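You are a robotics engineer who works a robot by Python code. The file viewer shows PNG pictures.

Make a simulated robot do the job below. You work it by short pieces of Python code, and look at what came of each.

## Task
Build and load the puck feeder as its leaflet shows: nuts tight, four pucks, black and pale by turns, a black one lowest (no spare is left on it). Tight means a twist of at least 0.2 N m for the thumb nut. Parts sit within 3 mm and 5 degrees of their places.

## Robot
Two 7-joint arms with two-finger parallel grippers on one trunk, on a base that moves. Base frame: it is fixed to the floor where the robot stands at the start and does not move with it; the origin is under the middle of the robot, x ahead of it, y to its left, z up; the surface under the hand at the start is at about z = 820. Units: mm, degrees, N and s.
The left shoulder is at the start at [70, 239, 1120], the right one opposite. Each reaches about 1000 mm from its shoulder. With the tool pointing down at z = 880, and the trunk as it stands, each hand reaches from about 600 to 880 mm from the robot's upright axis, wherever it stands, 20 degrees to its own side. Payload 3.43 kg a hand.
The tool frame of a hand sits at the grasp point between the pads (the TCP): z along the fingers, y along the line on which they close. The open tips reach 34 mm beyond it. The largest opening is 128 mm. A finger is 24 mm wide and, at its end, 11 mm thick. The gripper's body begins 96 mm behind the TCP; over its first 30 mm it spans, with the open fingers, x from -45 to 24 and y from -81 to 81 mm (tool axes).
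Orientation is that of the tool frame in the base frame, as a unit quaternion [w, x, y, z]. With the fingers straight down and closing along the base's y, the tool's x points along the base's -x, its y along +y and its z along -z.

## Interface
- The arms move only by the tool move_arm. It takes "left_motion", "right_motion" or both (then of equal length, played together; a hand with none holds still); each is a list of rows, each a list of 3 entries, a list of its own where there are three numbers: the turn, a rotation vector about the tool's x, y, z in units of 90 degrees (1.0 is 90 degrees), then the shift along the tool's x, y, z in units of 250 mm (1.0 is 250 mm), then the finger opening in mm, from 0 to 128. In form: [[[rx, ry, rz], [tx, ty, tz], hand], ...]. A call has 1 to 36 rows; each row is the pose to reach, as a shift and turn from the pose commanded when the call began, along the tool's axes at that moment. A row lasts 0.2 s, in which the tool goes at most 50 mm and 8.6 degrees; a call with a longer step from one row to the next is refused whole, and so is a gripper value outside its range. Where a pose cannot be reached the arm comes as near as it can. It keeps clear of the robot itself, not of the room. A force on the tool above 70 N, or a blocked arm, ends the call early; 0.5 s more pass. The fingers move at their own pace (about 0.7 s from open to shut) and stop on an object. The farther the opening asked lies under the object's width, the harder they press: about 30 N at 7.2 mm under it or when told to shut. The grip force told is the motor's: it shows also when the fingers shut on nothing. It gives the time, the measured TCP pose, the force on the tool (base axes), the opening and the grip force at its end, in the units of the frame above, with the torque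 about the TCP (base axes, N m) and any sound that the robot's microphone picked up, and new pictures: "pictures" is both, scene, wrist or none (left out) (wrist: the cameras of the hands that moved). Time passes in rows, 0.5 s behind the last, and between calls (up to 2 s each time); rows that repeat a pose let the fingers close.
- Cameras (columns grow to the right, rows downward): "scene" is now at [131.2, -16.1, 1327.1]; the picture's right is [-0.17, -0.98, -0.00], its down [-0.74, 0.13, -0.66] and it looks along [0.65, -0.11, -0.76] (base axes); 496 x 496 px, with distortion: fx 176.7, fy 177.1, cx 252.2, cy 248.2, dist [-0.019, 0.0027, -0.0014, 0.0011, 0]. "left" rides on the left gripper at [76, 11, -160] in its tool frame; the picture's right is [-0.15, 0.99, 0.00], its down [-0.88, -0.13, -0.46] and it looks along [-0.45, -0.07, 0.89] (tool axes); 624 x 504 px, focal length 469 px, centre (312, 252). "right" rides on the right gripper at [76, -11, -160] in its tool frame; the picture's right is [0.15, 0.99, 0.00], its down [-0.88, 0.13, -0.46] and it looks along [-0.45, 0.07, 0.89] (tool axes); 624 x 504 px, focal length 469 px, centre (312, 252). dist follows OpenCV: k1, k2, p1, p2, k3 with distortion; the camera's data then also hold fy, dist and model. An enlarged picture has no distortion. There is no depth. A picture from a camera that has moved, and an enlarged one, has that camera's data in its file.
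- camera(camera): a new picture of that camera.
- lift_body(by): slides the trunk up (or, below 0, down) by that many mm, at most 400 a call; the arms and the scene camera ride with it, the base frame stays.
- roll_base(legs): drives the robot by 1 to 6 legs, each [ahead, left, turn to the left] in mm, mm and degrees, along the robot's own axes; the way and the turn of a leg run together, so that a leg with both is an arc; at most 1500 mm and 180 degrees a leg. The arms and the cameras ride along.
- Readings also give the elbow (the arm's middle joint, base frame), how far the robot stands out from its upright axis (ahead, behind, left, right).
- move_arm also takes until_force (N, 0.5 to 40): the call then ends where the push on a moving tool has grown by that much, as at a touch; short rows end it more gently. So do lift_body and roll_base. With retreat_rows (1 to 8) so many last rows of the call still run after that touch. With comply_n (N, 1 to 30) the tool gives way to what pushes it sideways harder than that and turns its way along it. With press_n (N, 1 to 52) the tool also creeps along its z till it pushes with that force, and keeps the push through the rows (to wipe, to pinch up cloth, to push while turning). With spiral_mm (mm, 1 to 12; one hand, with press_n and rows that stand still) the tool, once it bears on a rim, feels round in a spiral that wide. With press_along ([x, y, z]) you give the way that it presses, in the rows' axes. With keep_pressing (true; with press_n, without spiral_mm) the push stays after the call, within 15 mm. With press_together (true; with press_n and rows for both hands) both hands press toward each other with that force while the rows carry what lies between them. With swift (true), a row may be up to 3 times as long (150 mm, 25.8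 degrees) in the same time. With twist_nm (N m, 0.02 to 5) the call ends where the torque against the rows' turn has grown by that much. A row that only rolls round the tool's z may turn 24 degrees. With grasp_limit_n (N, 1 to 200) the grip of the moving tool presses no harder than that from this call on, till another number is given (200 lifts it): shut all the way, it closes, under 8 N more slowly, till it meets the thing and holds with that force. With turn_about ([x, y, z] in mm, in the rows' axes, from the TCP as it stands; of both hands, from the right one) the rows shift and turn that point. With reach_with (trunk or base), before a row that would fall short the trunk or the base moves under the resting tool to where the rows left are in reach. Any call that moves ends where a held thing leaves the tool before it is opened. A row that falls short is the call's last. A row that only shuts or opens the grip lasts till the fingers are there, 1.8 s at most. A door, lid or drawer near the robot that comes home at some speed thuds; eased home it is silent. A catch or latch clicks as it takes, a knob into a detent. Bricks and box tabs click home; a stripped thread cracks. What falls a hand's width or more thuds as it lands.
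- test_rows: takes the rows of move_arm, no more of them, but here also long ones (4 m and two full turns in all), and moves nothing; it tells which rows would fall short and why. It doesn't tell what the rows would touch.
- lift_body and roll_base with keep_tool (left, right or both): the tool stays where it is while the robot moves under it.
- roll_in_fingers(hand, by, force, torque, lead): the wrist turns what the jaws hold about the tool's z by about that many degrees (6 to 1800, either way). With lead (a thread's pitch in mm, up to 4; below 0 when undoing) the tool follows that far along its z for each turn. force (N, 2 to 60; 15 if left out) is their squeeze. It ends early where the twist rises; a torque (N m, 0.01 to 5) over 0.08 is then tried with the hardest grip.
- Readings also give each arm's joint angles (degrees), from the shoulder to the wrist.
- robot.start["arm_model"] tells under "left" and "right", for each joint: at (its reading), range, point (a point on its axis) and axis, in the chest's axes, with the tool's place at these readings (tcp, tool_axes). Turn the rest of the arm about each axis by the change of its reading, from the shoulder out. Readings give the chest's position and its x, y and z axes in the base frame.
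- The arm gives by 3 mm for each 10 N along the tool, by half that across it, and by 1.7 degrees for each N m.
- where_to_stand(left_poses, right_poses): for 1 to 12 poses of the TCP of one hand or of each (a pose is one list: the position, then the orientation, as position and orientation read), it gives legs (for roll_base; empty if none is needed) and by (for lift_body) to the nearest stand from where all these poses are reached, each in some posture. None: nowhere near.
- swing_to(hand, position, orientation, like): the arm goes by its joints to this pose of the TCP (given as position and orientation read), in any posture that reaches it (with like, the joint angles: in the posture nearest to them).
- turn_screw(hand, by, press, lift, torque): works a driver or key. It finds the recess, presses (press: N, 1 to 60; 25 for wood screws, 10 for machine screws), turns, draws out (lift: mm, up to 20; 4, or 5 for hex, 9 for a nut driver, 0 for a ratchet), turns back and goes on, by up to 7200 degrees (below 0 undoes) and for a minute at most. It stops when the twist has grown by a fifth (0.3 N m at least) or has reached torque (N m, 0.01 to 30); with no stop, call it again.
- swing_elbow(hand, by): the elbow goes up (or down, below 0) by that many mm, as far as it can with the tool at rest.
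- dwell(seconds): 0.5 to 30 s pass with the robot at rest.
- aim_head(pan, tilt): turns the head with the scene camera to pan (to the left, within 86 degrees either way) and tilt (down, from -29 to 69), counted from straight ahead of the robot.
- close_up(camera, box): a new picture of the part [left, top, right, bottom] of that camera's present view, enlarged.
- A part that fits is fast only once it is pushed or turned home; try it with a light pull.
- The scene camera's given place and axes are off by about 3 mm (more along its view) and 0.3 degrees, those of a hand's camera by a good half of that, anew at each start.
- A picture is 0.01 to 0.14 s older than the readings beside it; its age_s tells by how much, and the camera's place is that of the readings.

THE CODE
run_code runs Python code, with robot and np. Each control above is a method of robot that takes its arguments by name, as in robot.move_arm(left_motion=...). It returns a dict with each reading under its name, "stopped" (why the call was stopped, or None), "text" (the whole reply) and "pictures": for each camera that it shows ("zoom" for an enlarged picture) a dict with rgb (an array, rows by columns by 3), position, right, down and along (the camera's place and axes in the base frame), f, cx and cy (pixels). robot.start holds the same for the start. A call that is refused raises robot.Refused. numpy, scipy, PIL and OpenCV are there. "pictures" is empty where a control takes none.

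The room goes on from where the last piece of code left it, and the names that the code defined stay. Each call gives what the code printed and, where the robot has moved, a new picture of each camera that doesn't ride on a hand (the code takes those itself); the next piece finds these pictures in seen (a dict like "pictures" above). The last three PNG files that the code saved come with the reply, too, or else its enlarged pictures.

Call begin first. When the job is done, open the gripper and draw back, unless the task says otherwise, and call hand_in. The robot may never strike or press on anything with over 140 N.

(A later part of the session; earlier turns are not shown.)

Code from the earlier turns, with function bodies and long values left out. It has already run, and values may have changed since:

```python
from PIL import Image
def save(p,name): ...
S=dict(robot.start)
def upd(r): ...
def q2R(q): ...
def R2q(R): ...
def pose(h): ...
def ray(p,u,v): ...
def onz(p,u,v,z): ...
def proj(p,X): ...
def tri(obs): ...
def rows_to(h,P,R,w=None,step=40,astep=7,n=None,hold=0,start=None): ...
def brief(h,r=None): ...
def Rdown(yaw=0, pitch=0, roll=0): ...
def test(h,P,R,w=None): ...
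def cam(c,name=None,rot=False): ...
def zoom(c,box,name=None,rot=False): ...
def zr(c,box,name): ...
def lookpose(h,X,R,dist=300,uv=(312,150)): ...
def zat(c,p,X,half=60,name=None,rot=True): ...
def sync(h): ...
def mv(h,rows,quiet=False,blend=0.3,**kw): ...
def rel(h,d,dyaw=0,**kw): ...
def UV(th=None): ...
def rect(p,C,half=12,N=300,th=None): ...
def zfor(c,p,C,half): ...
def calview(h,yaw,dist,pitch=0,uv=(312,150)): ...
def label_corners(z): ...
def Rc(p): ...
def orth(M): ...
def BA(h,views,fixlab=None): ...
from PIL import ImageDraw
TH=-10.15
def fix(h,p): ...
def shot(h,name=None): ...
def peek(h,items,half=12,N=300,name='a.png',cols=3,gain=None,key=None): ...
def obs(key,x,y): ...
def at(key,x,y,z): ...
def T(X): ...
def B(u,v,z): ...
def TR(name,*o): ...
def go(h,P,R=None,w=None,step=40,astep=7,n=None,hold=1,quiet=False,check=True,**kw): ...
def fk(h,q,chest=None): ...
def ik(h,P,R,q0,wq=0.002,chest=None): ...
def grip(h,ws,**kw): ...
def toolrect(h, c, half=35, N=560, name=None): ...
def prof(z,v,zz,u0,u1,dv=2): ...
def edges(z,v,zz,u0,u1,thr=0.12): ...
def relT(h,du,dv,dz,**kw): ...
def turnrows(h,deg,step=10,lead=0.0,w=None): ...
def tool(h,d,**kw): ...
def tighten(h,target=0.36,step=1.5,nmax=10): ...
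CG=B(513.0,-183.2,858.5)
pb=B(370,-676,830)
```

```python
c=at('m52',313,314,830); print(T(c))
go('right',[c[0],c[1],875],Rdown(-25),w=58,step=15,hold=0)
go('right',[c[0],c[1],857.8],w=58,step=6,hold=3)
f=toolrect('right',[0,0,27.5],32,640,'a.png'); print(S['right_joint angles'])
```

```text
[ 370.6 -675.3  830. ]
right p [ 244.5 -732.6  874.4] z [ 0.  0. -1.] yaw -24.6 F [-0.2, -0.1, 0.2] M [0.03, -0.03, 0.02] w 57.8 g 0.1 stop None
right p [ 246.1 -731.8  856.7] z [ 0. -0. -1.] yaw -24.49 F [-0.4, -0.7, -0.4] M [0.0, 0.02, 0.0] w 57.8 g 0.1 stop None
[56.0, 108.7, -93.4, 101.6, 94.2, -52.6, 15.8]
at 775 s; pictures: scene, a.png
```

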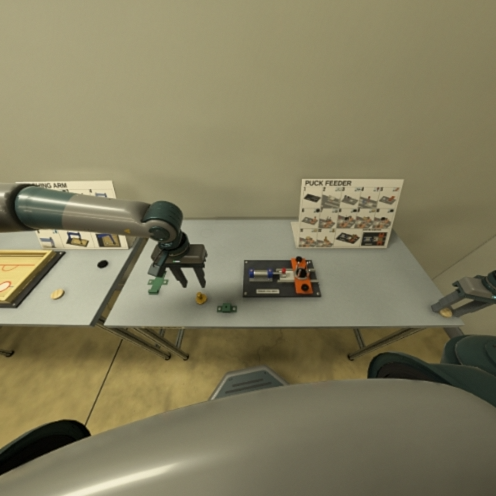

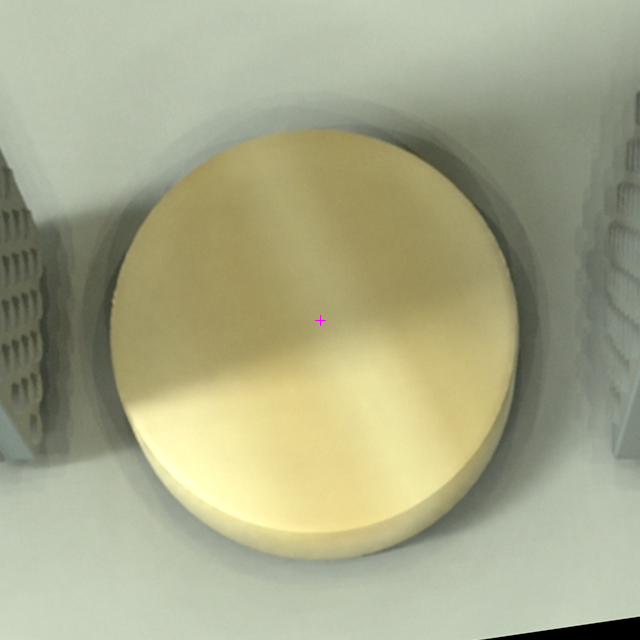

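```python
tool('right',[1.1,0.9,0],hold=1)
grip('right',[50,44,40,34,34])
rel('right',[0,0,25],step=8)
f=toolrect('right',[0,0,27.5],32,640,'a.png')
go('right',[450,-680,915],Rdown(TH),step=25); print(S['right_joint angles'])
go('right',[465,-430,955],Rdown(TH),step=30); print(S['right_joint angles'])
go('right',[CG[0],CG[1],962],Rdown(TH),step=25,hold=0)
go('right',[CG[0],CG[1],951],step=6,hold=3); print(S['right_joint angles'])
f=toolrect('right',[0,0,pose('right')[0][2]-906.5],32,640,'b.png'); print(pose('right')[1][:,2].round(4).tolist())
```

```text
right p [ 246.  -729.2  858.2] z [ 0. -0. -1.] yaw -24.49 F [1.0, 0.8, -0.5] M [-0.05, 0.0, -0.04] w 57.8 g 0.1 stop None
right p [ 245.9 -729.5  857.7] z [ 0.  0. -1.] yaw -24.6 F [-0.1, -0.3, 1.4] M [-0.05, -0.02, 0.01] w 39.8 g 27.6 stop None
right p [ 244.5 -730.2  882.3] z [ 0.  0. -1.] yaw -24.49 F [-0.8, -0.1, 0.4] M [0.01, 0.01, -0.01] w 39.8 g 27.2 stop None
right p [ 449.3 -680.1  916.5] z [ 0. -0. -1.] yaw -10.33 F [0.0, 0.1, -0.2] M [0.03, 0.01, 0.01] w 39.8 g 27.5 stop None
[60.8, 88.0, -72.7, 92.0, 88.1, -77.9, 14.4]
right p [ 466.4 -429.4  956. ] z [-0.01  0.   -1.  ] yaw -10.33 F [-0.4, -0.1, -0.2] M [0.01, 0.02, 0.02] w 39.8 g 27.6 stop None
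[67.4, 75.1, -70.8, 121.6, 83.7, -90.7, 55.8]
right p [ 474.5 -271.5  962.1] z [-0.01  0.   -1.  ] yaw -10.33 F [0.3, -0.7, -0.5] M [-0.02, 0.02, -0.01] w 39.8 g 27.6 stop None
right p [ 473.  -269.9  950.2] z [ 0.01  0.   -1.  ] yaw -10.21 F [0.2, -0.1, -0.8] M [-0.01, 0.01, 0.0] w 39.8 g 27.5 stop None
[69.6, 55.5, -73.3, 128.2, 80.5, -96.7, 80.8]
[0.0062, 0.0015, -1.0]
at 786 s; pictures: scene, a.png, b.png
```

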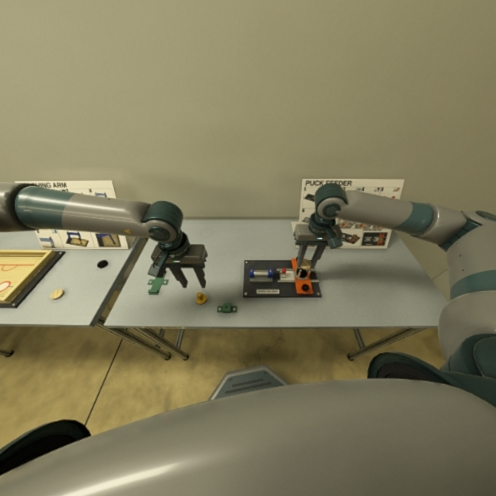

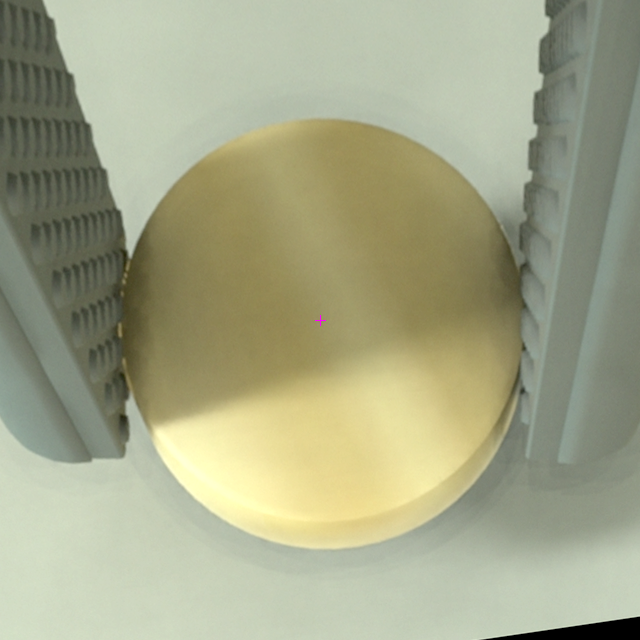

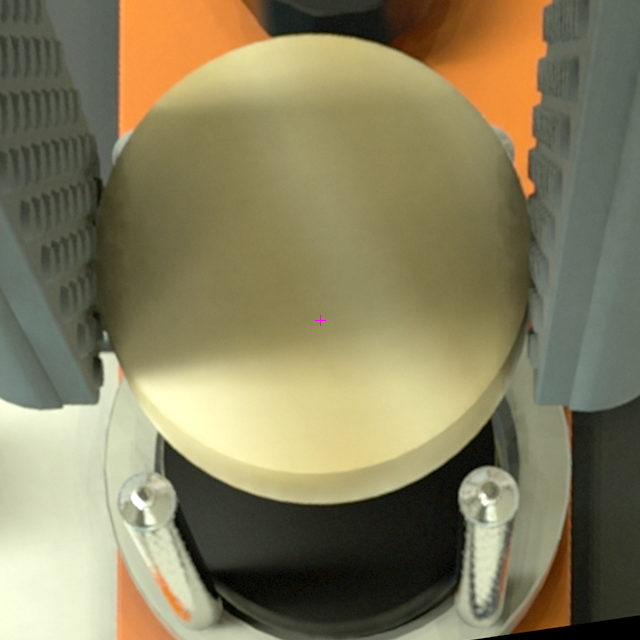

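```python
tool('right',[-0.5,0.5,0],hold=1)
r=rel('right',[0,0,-47],step=2.5,hold=0,until_force=4)
f=toolrect('right',[2,0,pose('right')[0][2]-858.3],34,680,'a.png')
```

```text
right p [ 473.  -269.9  950.3] z [ 0.01  0.   -1.  ] yaw -10.21 F [-0.6, -0.2, 0.4] M [0.01, -0.02, 0.04] w 39.8 g 27.4 stop None
right p [ 473.9 -270.1  903.5] z [ 0.01  0.   -1.  ] yaw -10.21 F [-0.4, 0.4, 0.9] M [-0.02, 0.02, 0.01] w 39.8 g 27.2 stop None
at 791 s; pictures: scene, a.png
```

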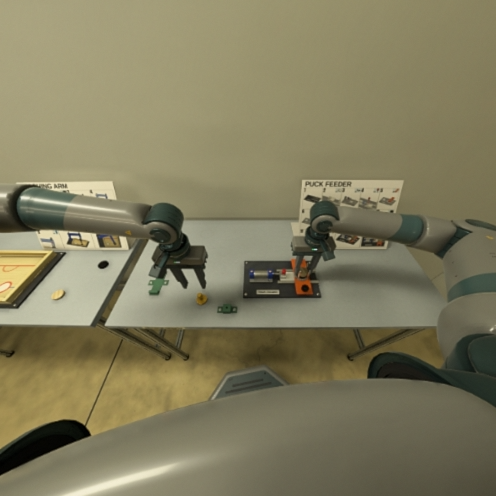

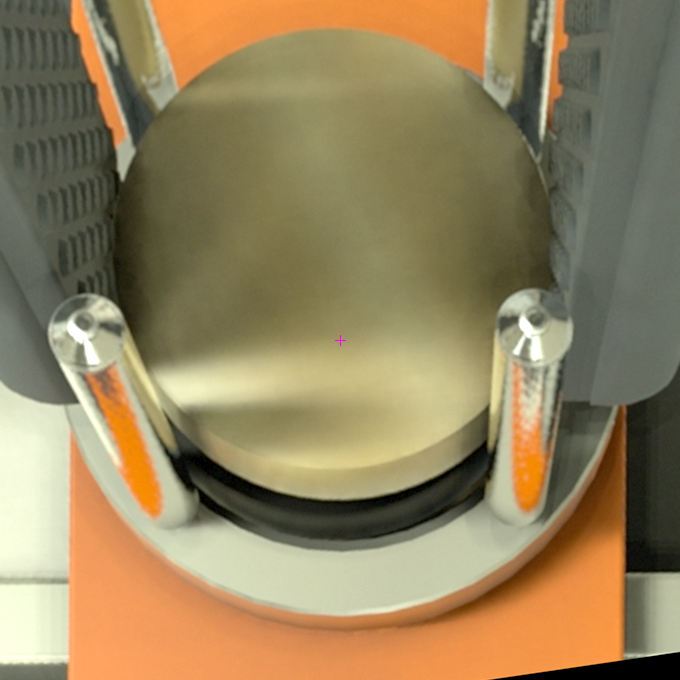

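```python
tool('right',[0.5,-0.1,0],hold=1)
r=rel('right',[0,0,-9],step=0.6,hold=0,until_force=3)
if r['stopped']:
    rel('right',[0,0,0.4],hold=1)
    grip('right',[44,50,50])
    rel('right',[0,0,56],step=7,hold=1)
    peek('right',dict(c=list(B(513,-183.2,872))+[36]),N=648,name='b.png')
    go('right',[465,-440,960],Rdown(TH),w=62)
wt=B(419.5,201,865.5)
go('left',[wt[0],wt[1],930],Rdown(TH),w=44,hold=3); print(S['left_joint angles'])
peek('left',dict(w=list(wt)+[36]),N=648,name='a.png')
```

```text
right p [ 473.7 -270.2  903.5] z [ 0.01  0.   -1.  ] yaw -10.21 F [0.8, -0.6, -0.4] M [-0.01, 0.03, 0.03] w 39.8 g 27.2 stop None
  >> stopped in row 9 (right hand) : the force on the tool changed by as much as was asked; the commanded pose now lies on the row's line, as far along as the tool got
right p [ 472.2 -269.2  900.1] z [ 0.01  0.   -1.  ] yaw -10.21 F [0.0, 0.9, 0.8] M [0.01, 0.0, 0.01] w 39.8 g 27.3 stop stopped in row 9 (right hand): the force on the tool changed by as much as was asked; the commanded pose now lies on the row's line, as far along as the tool got
right p [ 472.2 -268.8  900.3] z [ 0. -0. -1.] yaw -10.21 F [-0.3, -0.3, 0.7] M [0.0, -0.02, -0.04] w 39.8 g 27.7 stop None
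right p [ 471.9 -270.2  901.3] z [ 0.  0. -1.] yaw -10.33 F [0.5, 0.7, -0.2] M [0.0, -0.01, 0.01] w 50.1 g 0.0 stop None
right p [ 472.7 -270.3  959.2] z [ 0.  0. -1.] yaw -10.33 F [-0.1, -0.6, -0.1] M [0.01, 0.0, 0.01] w 50.1 g 0.0 stop None
montage m53 cam [ 395.45 -266.96 1117.84]
right p [ 467.  -442.7  961.4] z [-0. -0. -1.] yaw -10.33 F [0.7, 0.8, -0.2] M [0.01, -0.04, -0.02] w 61.7 g 0.1 stop None
left p [449.8 123.5 930.1] z [ 0.  0. -1.] yaw -10.1 F [0.0, -0.7, -0.2] M [-0.03, 0.02, -0.01] w 43.8 g 0.1 stop None
[94.1, 33.6, -108.8, 128.6, -98.1, 75.1, -94.5]
montage m54 cam [ 376.89  148.22 1089.95]
at 801 s; pictures: scene, b.png, a.png
```

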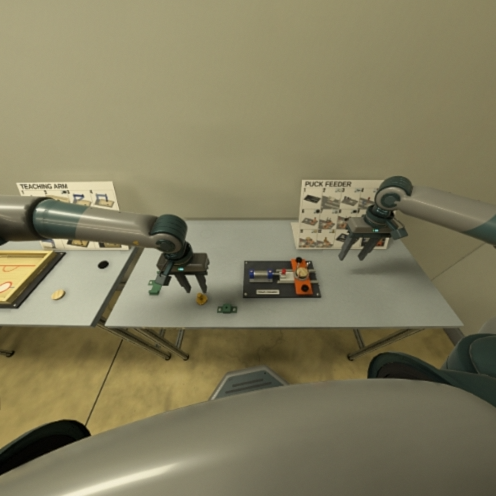

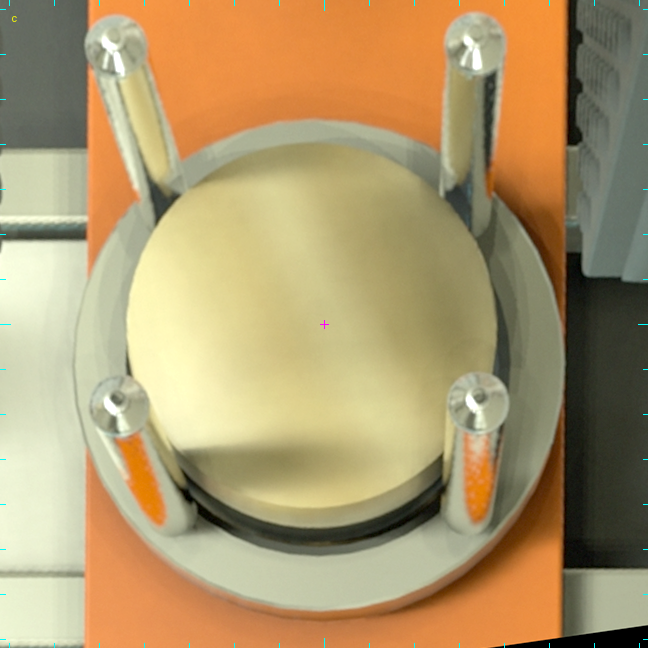

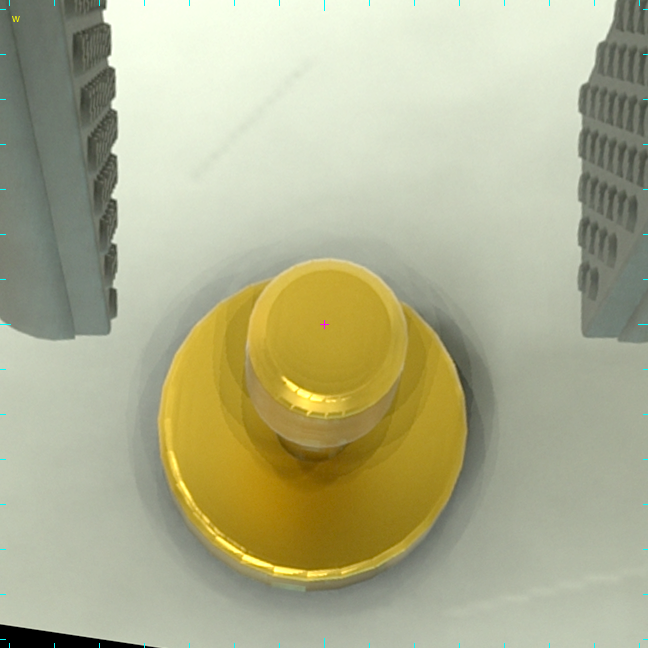

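```python
print(T(at('m54',329,333,864.5)),T(at('m54',313,428,828)))
c=(at('m54',329,333,864.5)+at('m54',313,428,828))/2
go('left',[c[0],c[1],883],Rdown(TH),w=38,step=8,hold=3)
f=toolrect('left',[5,0,55],32,640,'a.png')
```

```text
[418.83 200.39 864.5 ] [418.48 200.54 828.  ]
left p [447.4 125.4 882.9] z [-0.  0. -1.] yaw -10.1 F [0.7, 1.0, 0.0] M [0.0, -0.04, 0.01] w 37.7 g 0.0 stop None
at 803 s; pictures: scene, a.png
```

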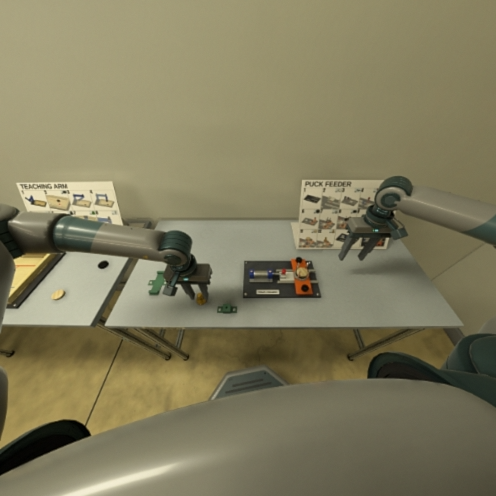

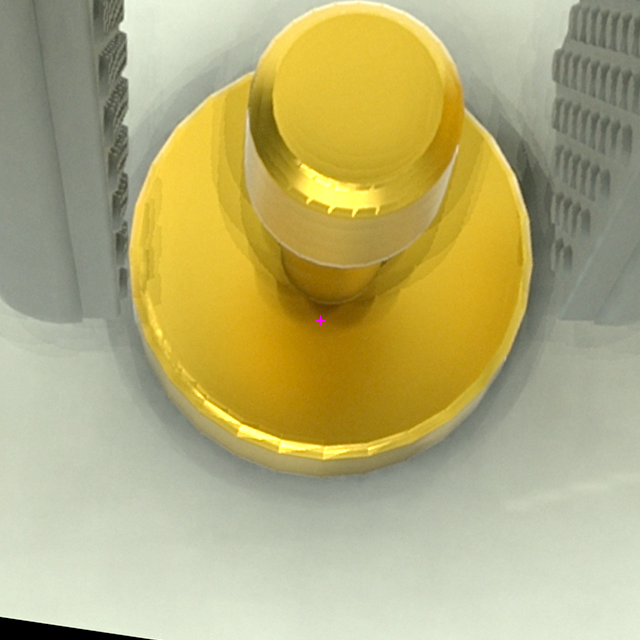

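```python
tool('left',[-1.2,-0.5,0],hold=1)
grip('left',[28,22,17,8,8])
rel('left',[0,0,25],step=8)
f=toolrect('left',[5,0,55],32,640,'a.png')
rel('left',[0,0,85],step=25)
go('left',[CG[0],CG[1],992],Rdown(TH),step=25,hold=1)
go('left',[CG[0],CG[1],975],step=7,hold=3); print(S['left_joint angles'])
f=toolrect('left',[0,0,pose('left')[0][2]-906.5],32,640,'b.png'); print(pose('left')[1][:,2].round(4).tolist())
```

```text
left p [448.3 124.7 883.1] z [-0.  0. -1.] yaw -10.1 F [0.3, 0.2, 0.1] M [0.0, -0.01, 0.0] w 37.7 g 0.0 stop None
left p [448.4 124.5 883.6] z [ 0.  0. -1.] yaw -10.1 F [-0.9, 0.1, 0.4] M [-0.03, 0.02, -0.02] w 16.8 g 28.5 stop None
left p [447.1 122.9 906.6] z [ 0.01  0.   -1.  ] yaw -10.1 F [-0.5, -0.2, -1.4] M [0.0, -0.03, 0.0] w 16.8 g 28.9 stop None
left p [448.3 122.3 994.4] z [ 0.01  0.   -1.  ] yaw -10.1 F [-0.3, -0.8, -2.0] M [0.02, 0.03, 0.02] w 16.8 g 28.4 stop None
left p [ 472.8 -269.8  993.2] z [ 0. -0. -1.] yaw -9.98 F [0.1, -0.5, -1.9] M [-0.02, 0.01, -0.01] w 16.8 g 28.7 stop None
left p [ 472.7 -270.3  975.1] z [ 0. -0. -1.] yaw -9.87 F [0.4, 0.5, -1.0] M [0.03, 0.01, 0.03] w 16.8 g 27.8 stop None
[95.1, -19.3, -99.3, 76.3, -83.0, 80.3, -95.4]
[0.002, -0.0002, -1.0]
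at 813 s; pictures: scene, a.png, b.png
```

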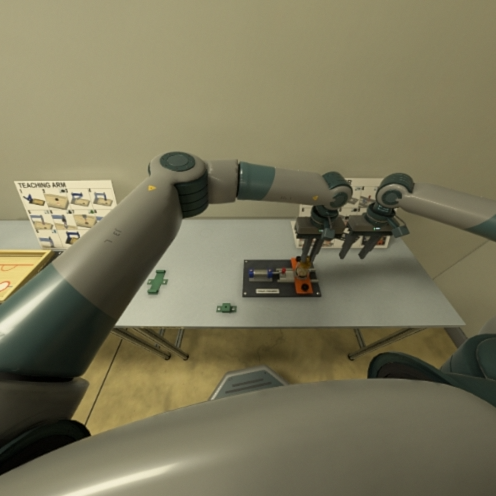

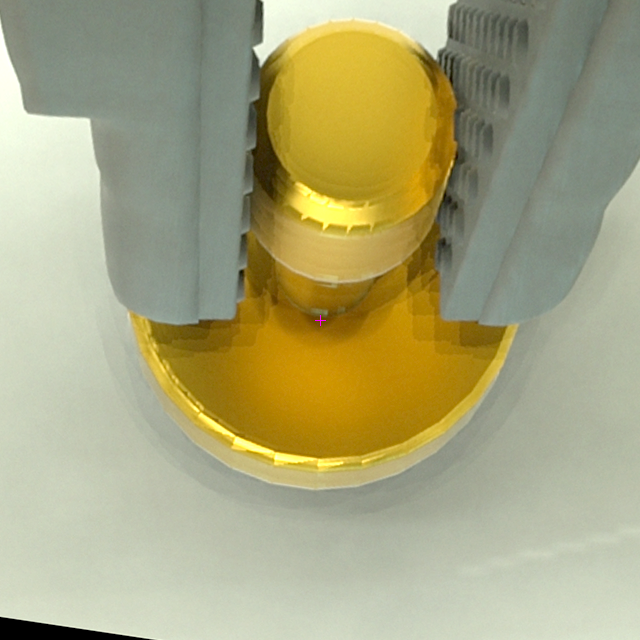

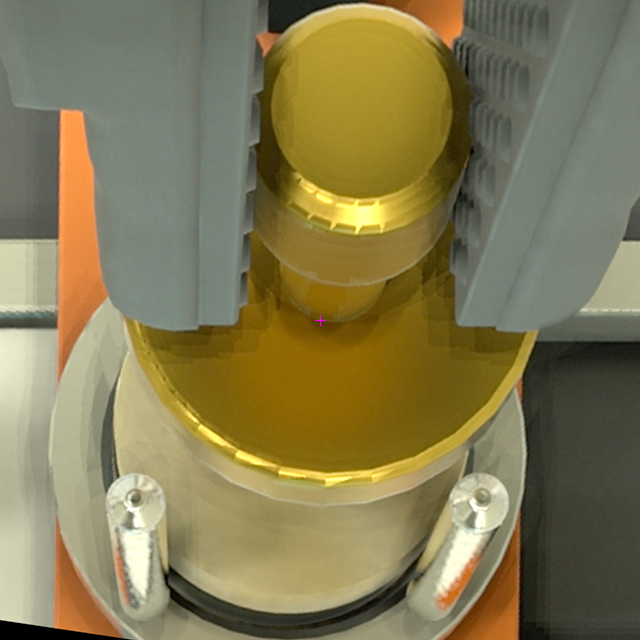

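```python
tool('left',[0.3,1.65,0],hold=1)
r=rel('left',[0,0,-33],step=2.0,hold=0,until_force=4)
f=toolrect('left',[5,0,pose('left')[0][2]-872.4],32,640,'a.png')
```

```text
left p [ 473.1 -270.2  975.3] z [ 0. -0. -1.] yaw -9.98 F [-0.2, -0.1, -1.8] M [0.0, 0.0, 0.02] w 16.8 g 28.4 stop None
left p [ 473.6 -270.5  943.5] z [ 0. -0. -1.] yaw -9.98 F [-0.5, 0.1, -0.8] M [-0.02, -0.02, 0.01] w 16.8 g 28.5 stop None
at 817 s; pictures: scene, a.png
```

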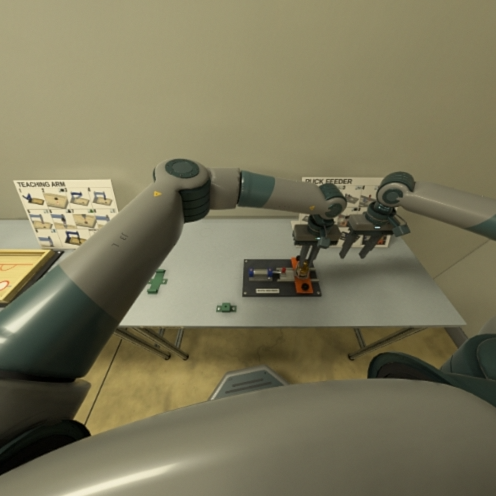

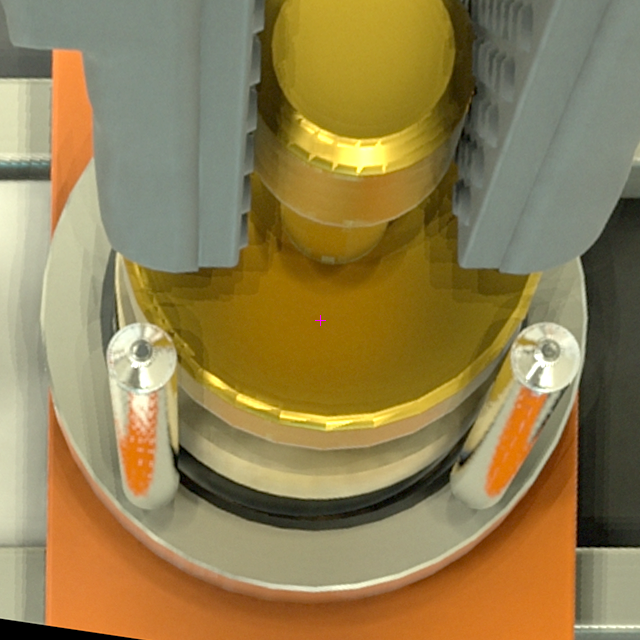

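```python
tool('left',[0.4,0.1,0],hold=1)
r=rel('left',[0,0,-14],step=0.6,hold=0,until_force=3.5)
if r['stopped']:
    rel('left',[0,0,0.3],hold=1)
    grip('left',[19,24,28,28])
    rel('left',[0,0,40],step=5,hold=1)
    go('left',B(560,-183,1010),Rdown(TH),w=100,hold=3)
    peek('left',dict(c=list(B(513,-160,858))+[100]),N=800,name='a.png')
```

```text
left p [ 472.6 -268.9  942. ] z [ 0. -0. -1.] yaw -9.87 F [-0.2, -0.1, -1.0] M [0.03, 0.02, -0.01] w 16.8 g 28.2 stop None
  >> stopped in row 16 (left hand) : the force on the tool changed by as much as was asked; the commanded pose now lies on the row's line, as far along as the tool got
left p [ 473.6 -269.9  936.1] z [ 0. -0. -1.] yaw -9.98 F [0.1, 0.3, -1.6] M [0.0, 0.05, 0.01] w 16.8 g 28.1 stop stopped in row 16 (left hand): the force on the tool changed by as much as was asked; the commanded pose now lies on the row's line, as far along as the tool got
left p [ 473.6 -269.8  936.2] z [ 0. -0. -1.] yaw -9.87 F [0.2, 0.1, -0.1] M [-0.02, 0.02, 0.01] w 16.8 g 28.5 stop None
left p [ 473.4 -269.6  935.9] z [-0.  0. -1.] yaw -9.87 F [0.1, -0.5, 1.0] M [-0.02, 0.02, -0.03] w 28.9 g 0.0 stop None
left p [ 472.3 -269.2  975.7] z [-0.  0. -1.] yaw -9.98 F [-0.1, 1.0, 0.5] M [0.01, -0.01, 0.02] w 28.9 g 0.1 stop None
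left p [ 519.2 -279.1 1010.5] z [-0.  0. -1.] yaw -9.98 F [-0.4, -0.7, 0.0] M [0.03, -0.03, 0.0] w 99.7 g 0.0 stop None
montage m55 cam [ 447.79 -254.18 1170.62]
at 826 s; pictures: scene, a.png
```

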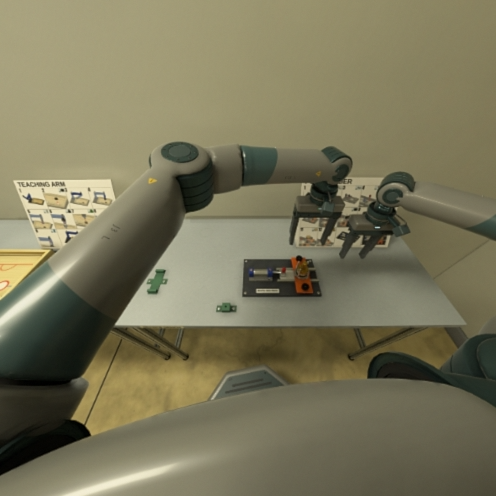

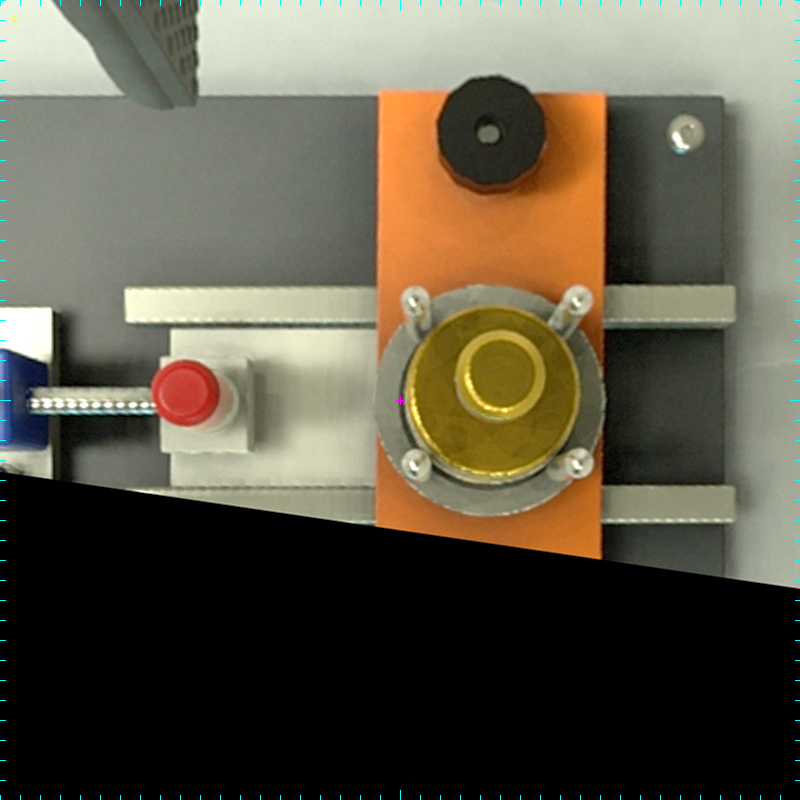

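```python
go('left',B(500,120,1040),Rdown(TH),w=128)
go('left',B(480,330,1060),Rdown(TH),w=128)
R=Rdown(80,48); P=lookpose('right',B(513,-183,850),R,350,(312,200)); print(T(P))
go('right',B(513,-360,985),Rdown(50,15),w=128); go('right',P,R,w=128,hold=2)
p=shot('right'); zat('right',p,B(513,-183,866),125,'a.png')
go('right',B(513,-360,1000),Rdown(40,10),w=128)
R=Rdown(-18.6,0); go('right',lookpose('right',B(513,-100,850),R,420,(312,125)),R,hold=2)
p=shot('right'); zat('right',p,B(513,-100,850),210,'b.png')
```

```text
left p [ 511.1   32.4 1039.3] z [ 0. -0. -1.] yaw -10.55 F [0.4, -0.7, 0.6] M [0.0, 0.04, 0.02] w 127.6 g 0.2 stop None
left p [ 532.6  240.6 1059. ] z [ 0. -0. -1.] yaw -10.55 F [-0.3, 0.1, 0.5] M [0.05, 0.01, -0.02] w 127.6 g 0.2 stop None
[ 519.22 -337.8   926.47]
right p [ 441.1 -445.9  986.6] z [ 0.17  0.2  -0.97] yaw 49.99 F [0.3, 0.4, -0.3] M [-0.01, -0.05, -0.02] w 127.7 g 0.0 stop None
right p [ 450.5 -426.1  927.7] z [ 0.13  0.73 -0.67] yaw 79.73 F [0.1, 0.2, 0.0] M [0.04, -0.01, -0.02] w 127.7 g 0.0 stop None
right p [ 441.1 -445.5 1000.2] z [ 0.14  0.11 -0.98] yaw 39.68 F [-0.4, -0.4, -0.5] M [0.01, 0.03, 0.0] w 127.7 g 0.0 stop None
right p [ 476.4 -186.1 1099.1] z [-0. -0. -1.] yaw -18.42 F [-0.4, -0.2, -0.6] M [0.02, 0.0, 0.0] w 127.7 g 0.1 stop None
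at 840 s; pictures: scene, a.png, b.png
```

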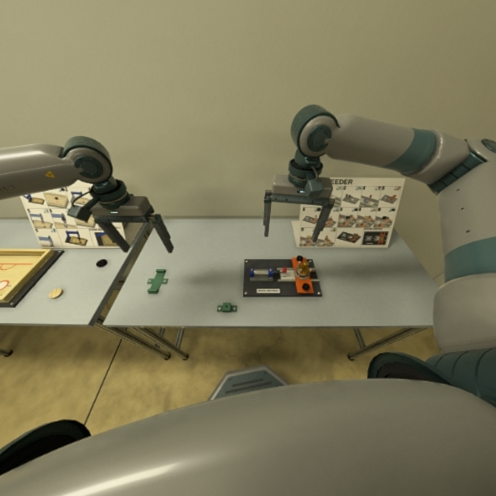

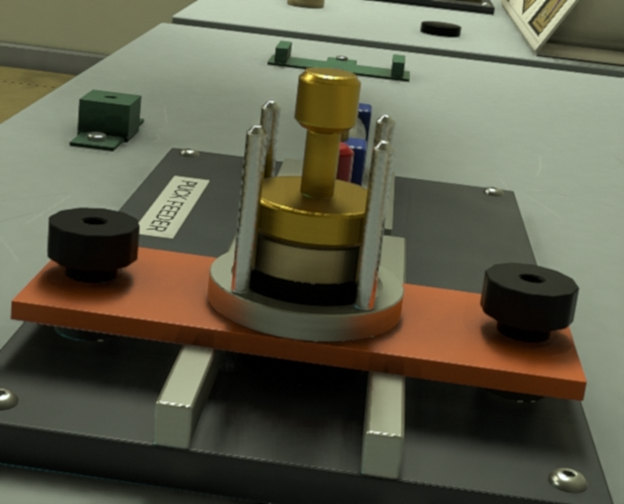

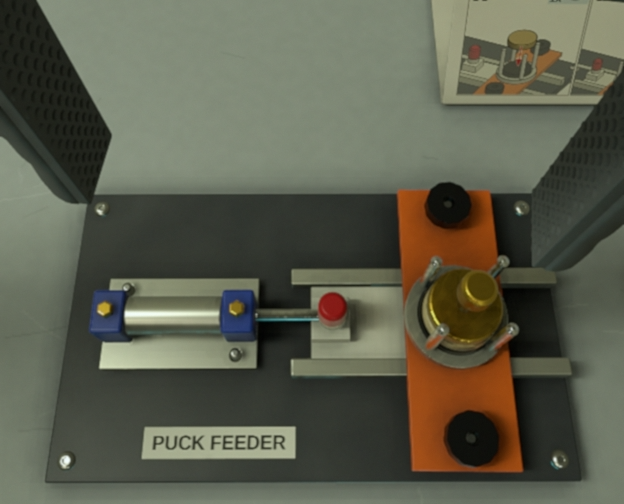

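```python
go('right',B(513,-360,1000),Rdown(40,10),w=128)
R=Rdown(80,48); P=lookpose('right',B(513,-183,850),R,350,(312,200)); go('right',P,R,w=128,hold=2)
p=shot('right'); z=fix('right',zat('right',p,B(513,-205,834),52))
im=np.asarray(z['rgb']).astype(float); im=255*(im/90).clip(0,1)**0.6
I=Image.fromarray(im.astype(np.uint8)); d=ImageDraw.Draw(I)
for a in np.radians(np.arange(-70,71,14)):
    u,v=proj(z,B(513+20*np.sin(a),-183-20*np.cos(a),832)); d.ellipse([u-1.5,v-1.5,u+1.5,v+1.5],fill=(255,0,255))
I.rotate(180).save('a.png')
go('right',B(500,-400,1000),Rdown(30,10),w=128)
go('right',[420,-560,1060],Rdown(-10),w=128)
```

```text
right p [ 441.3 -444.   999.2] z [ 0.14  0.11 -0.98] yaw 40.04 F [0.2, 0.3, -0.3] M [-0.02, 0.01, -0.02] w 127.7 g 0.1 stop None
right p [ 452.6 -424.2  926.6] z [ 0.13  0.73 -0.67] yaw 79.87 F [-0.2, -0.5, 0.3] M [0.0, 0.02, -0.03] w 127.7 g 0.1 stop None
right p [ 420.8 -482.6 1001.5] z [ 0.15  0.08 -0.98] yaw 29.8 F [0.6, -0.6, -0.1] M [0.03, 0.02, -0.02] w 127.7 g 0.1 stop None
right p [ 420.7 -559.2 1060. ] z [ 0.  0. -1.] yaw -9.98 F [-0.3, -0.3, 0.6] M [-0.01, 0.01, 0.02] w 127.7 g 0.0 stop None
at 850 s; pictures: scene, a.png
```

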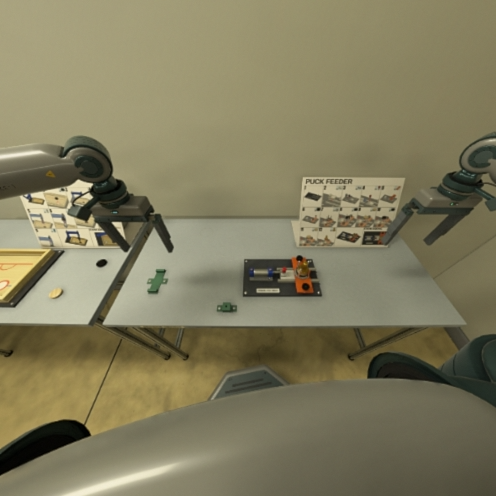

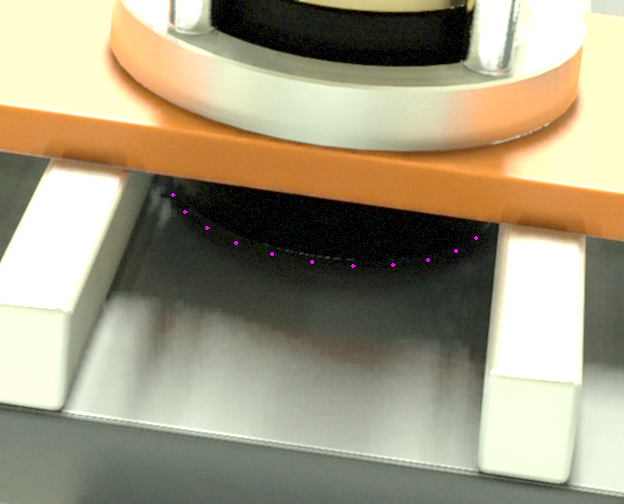

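Request:
hand_in()

```text
Handed in.
```

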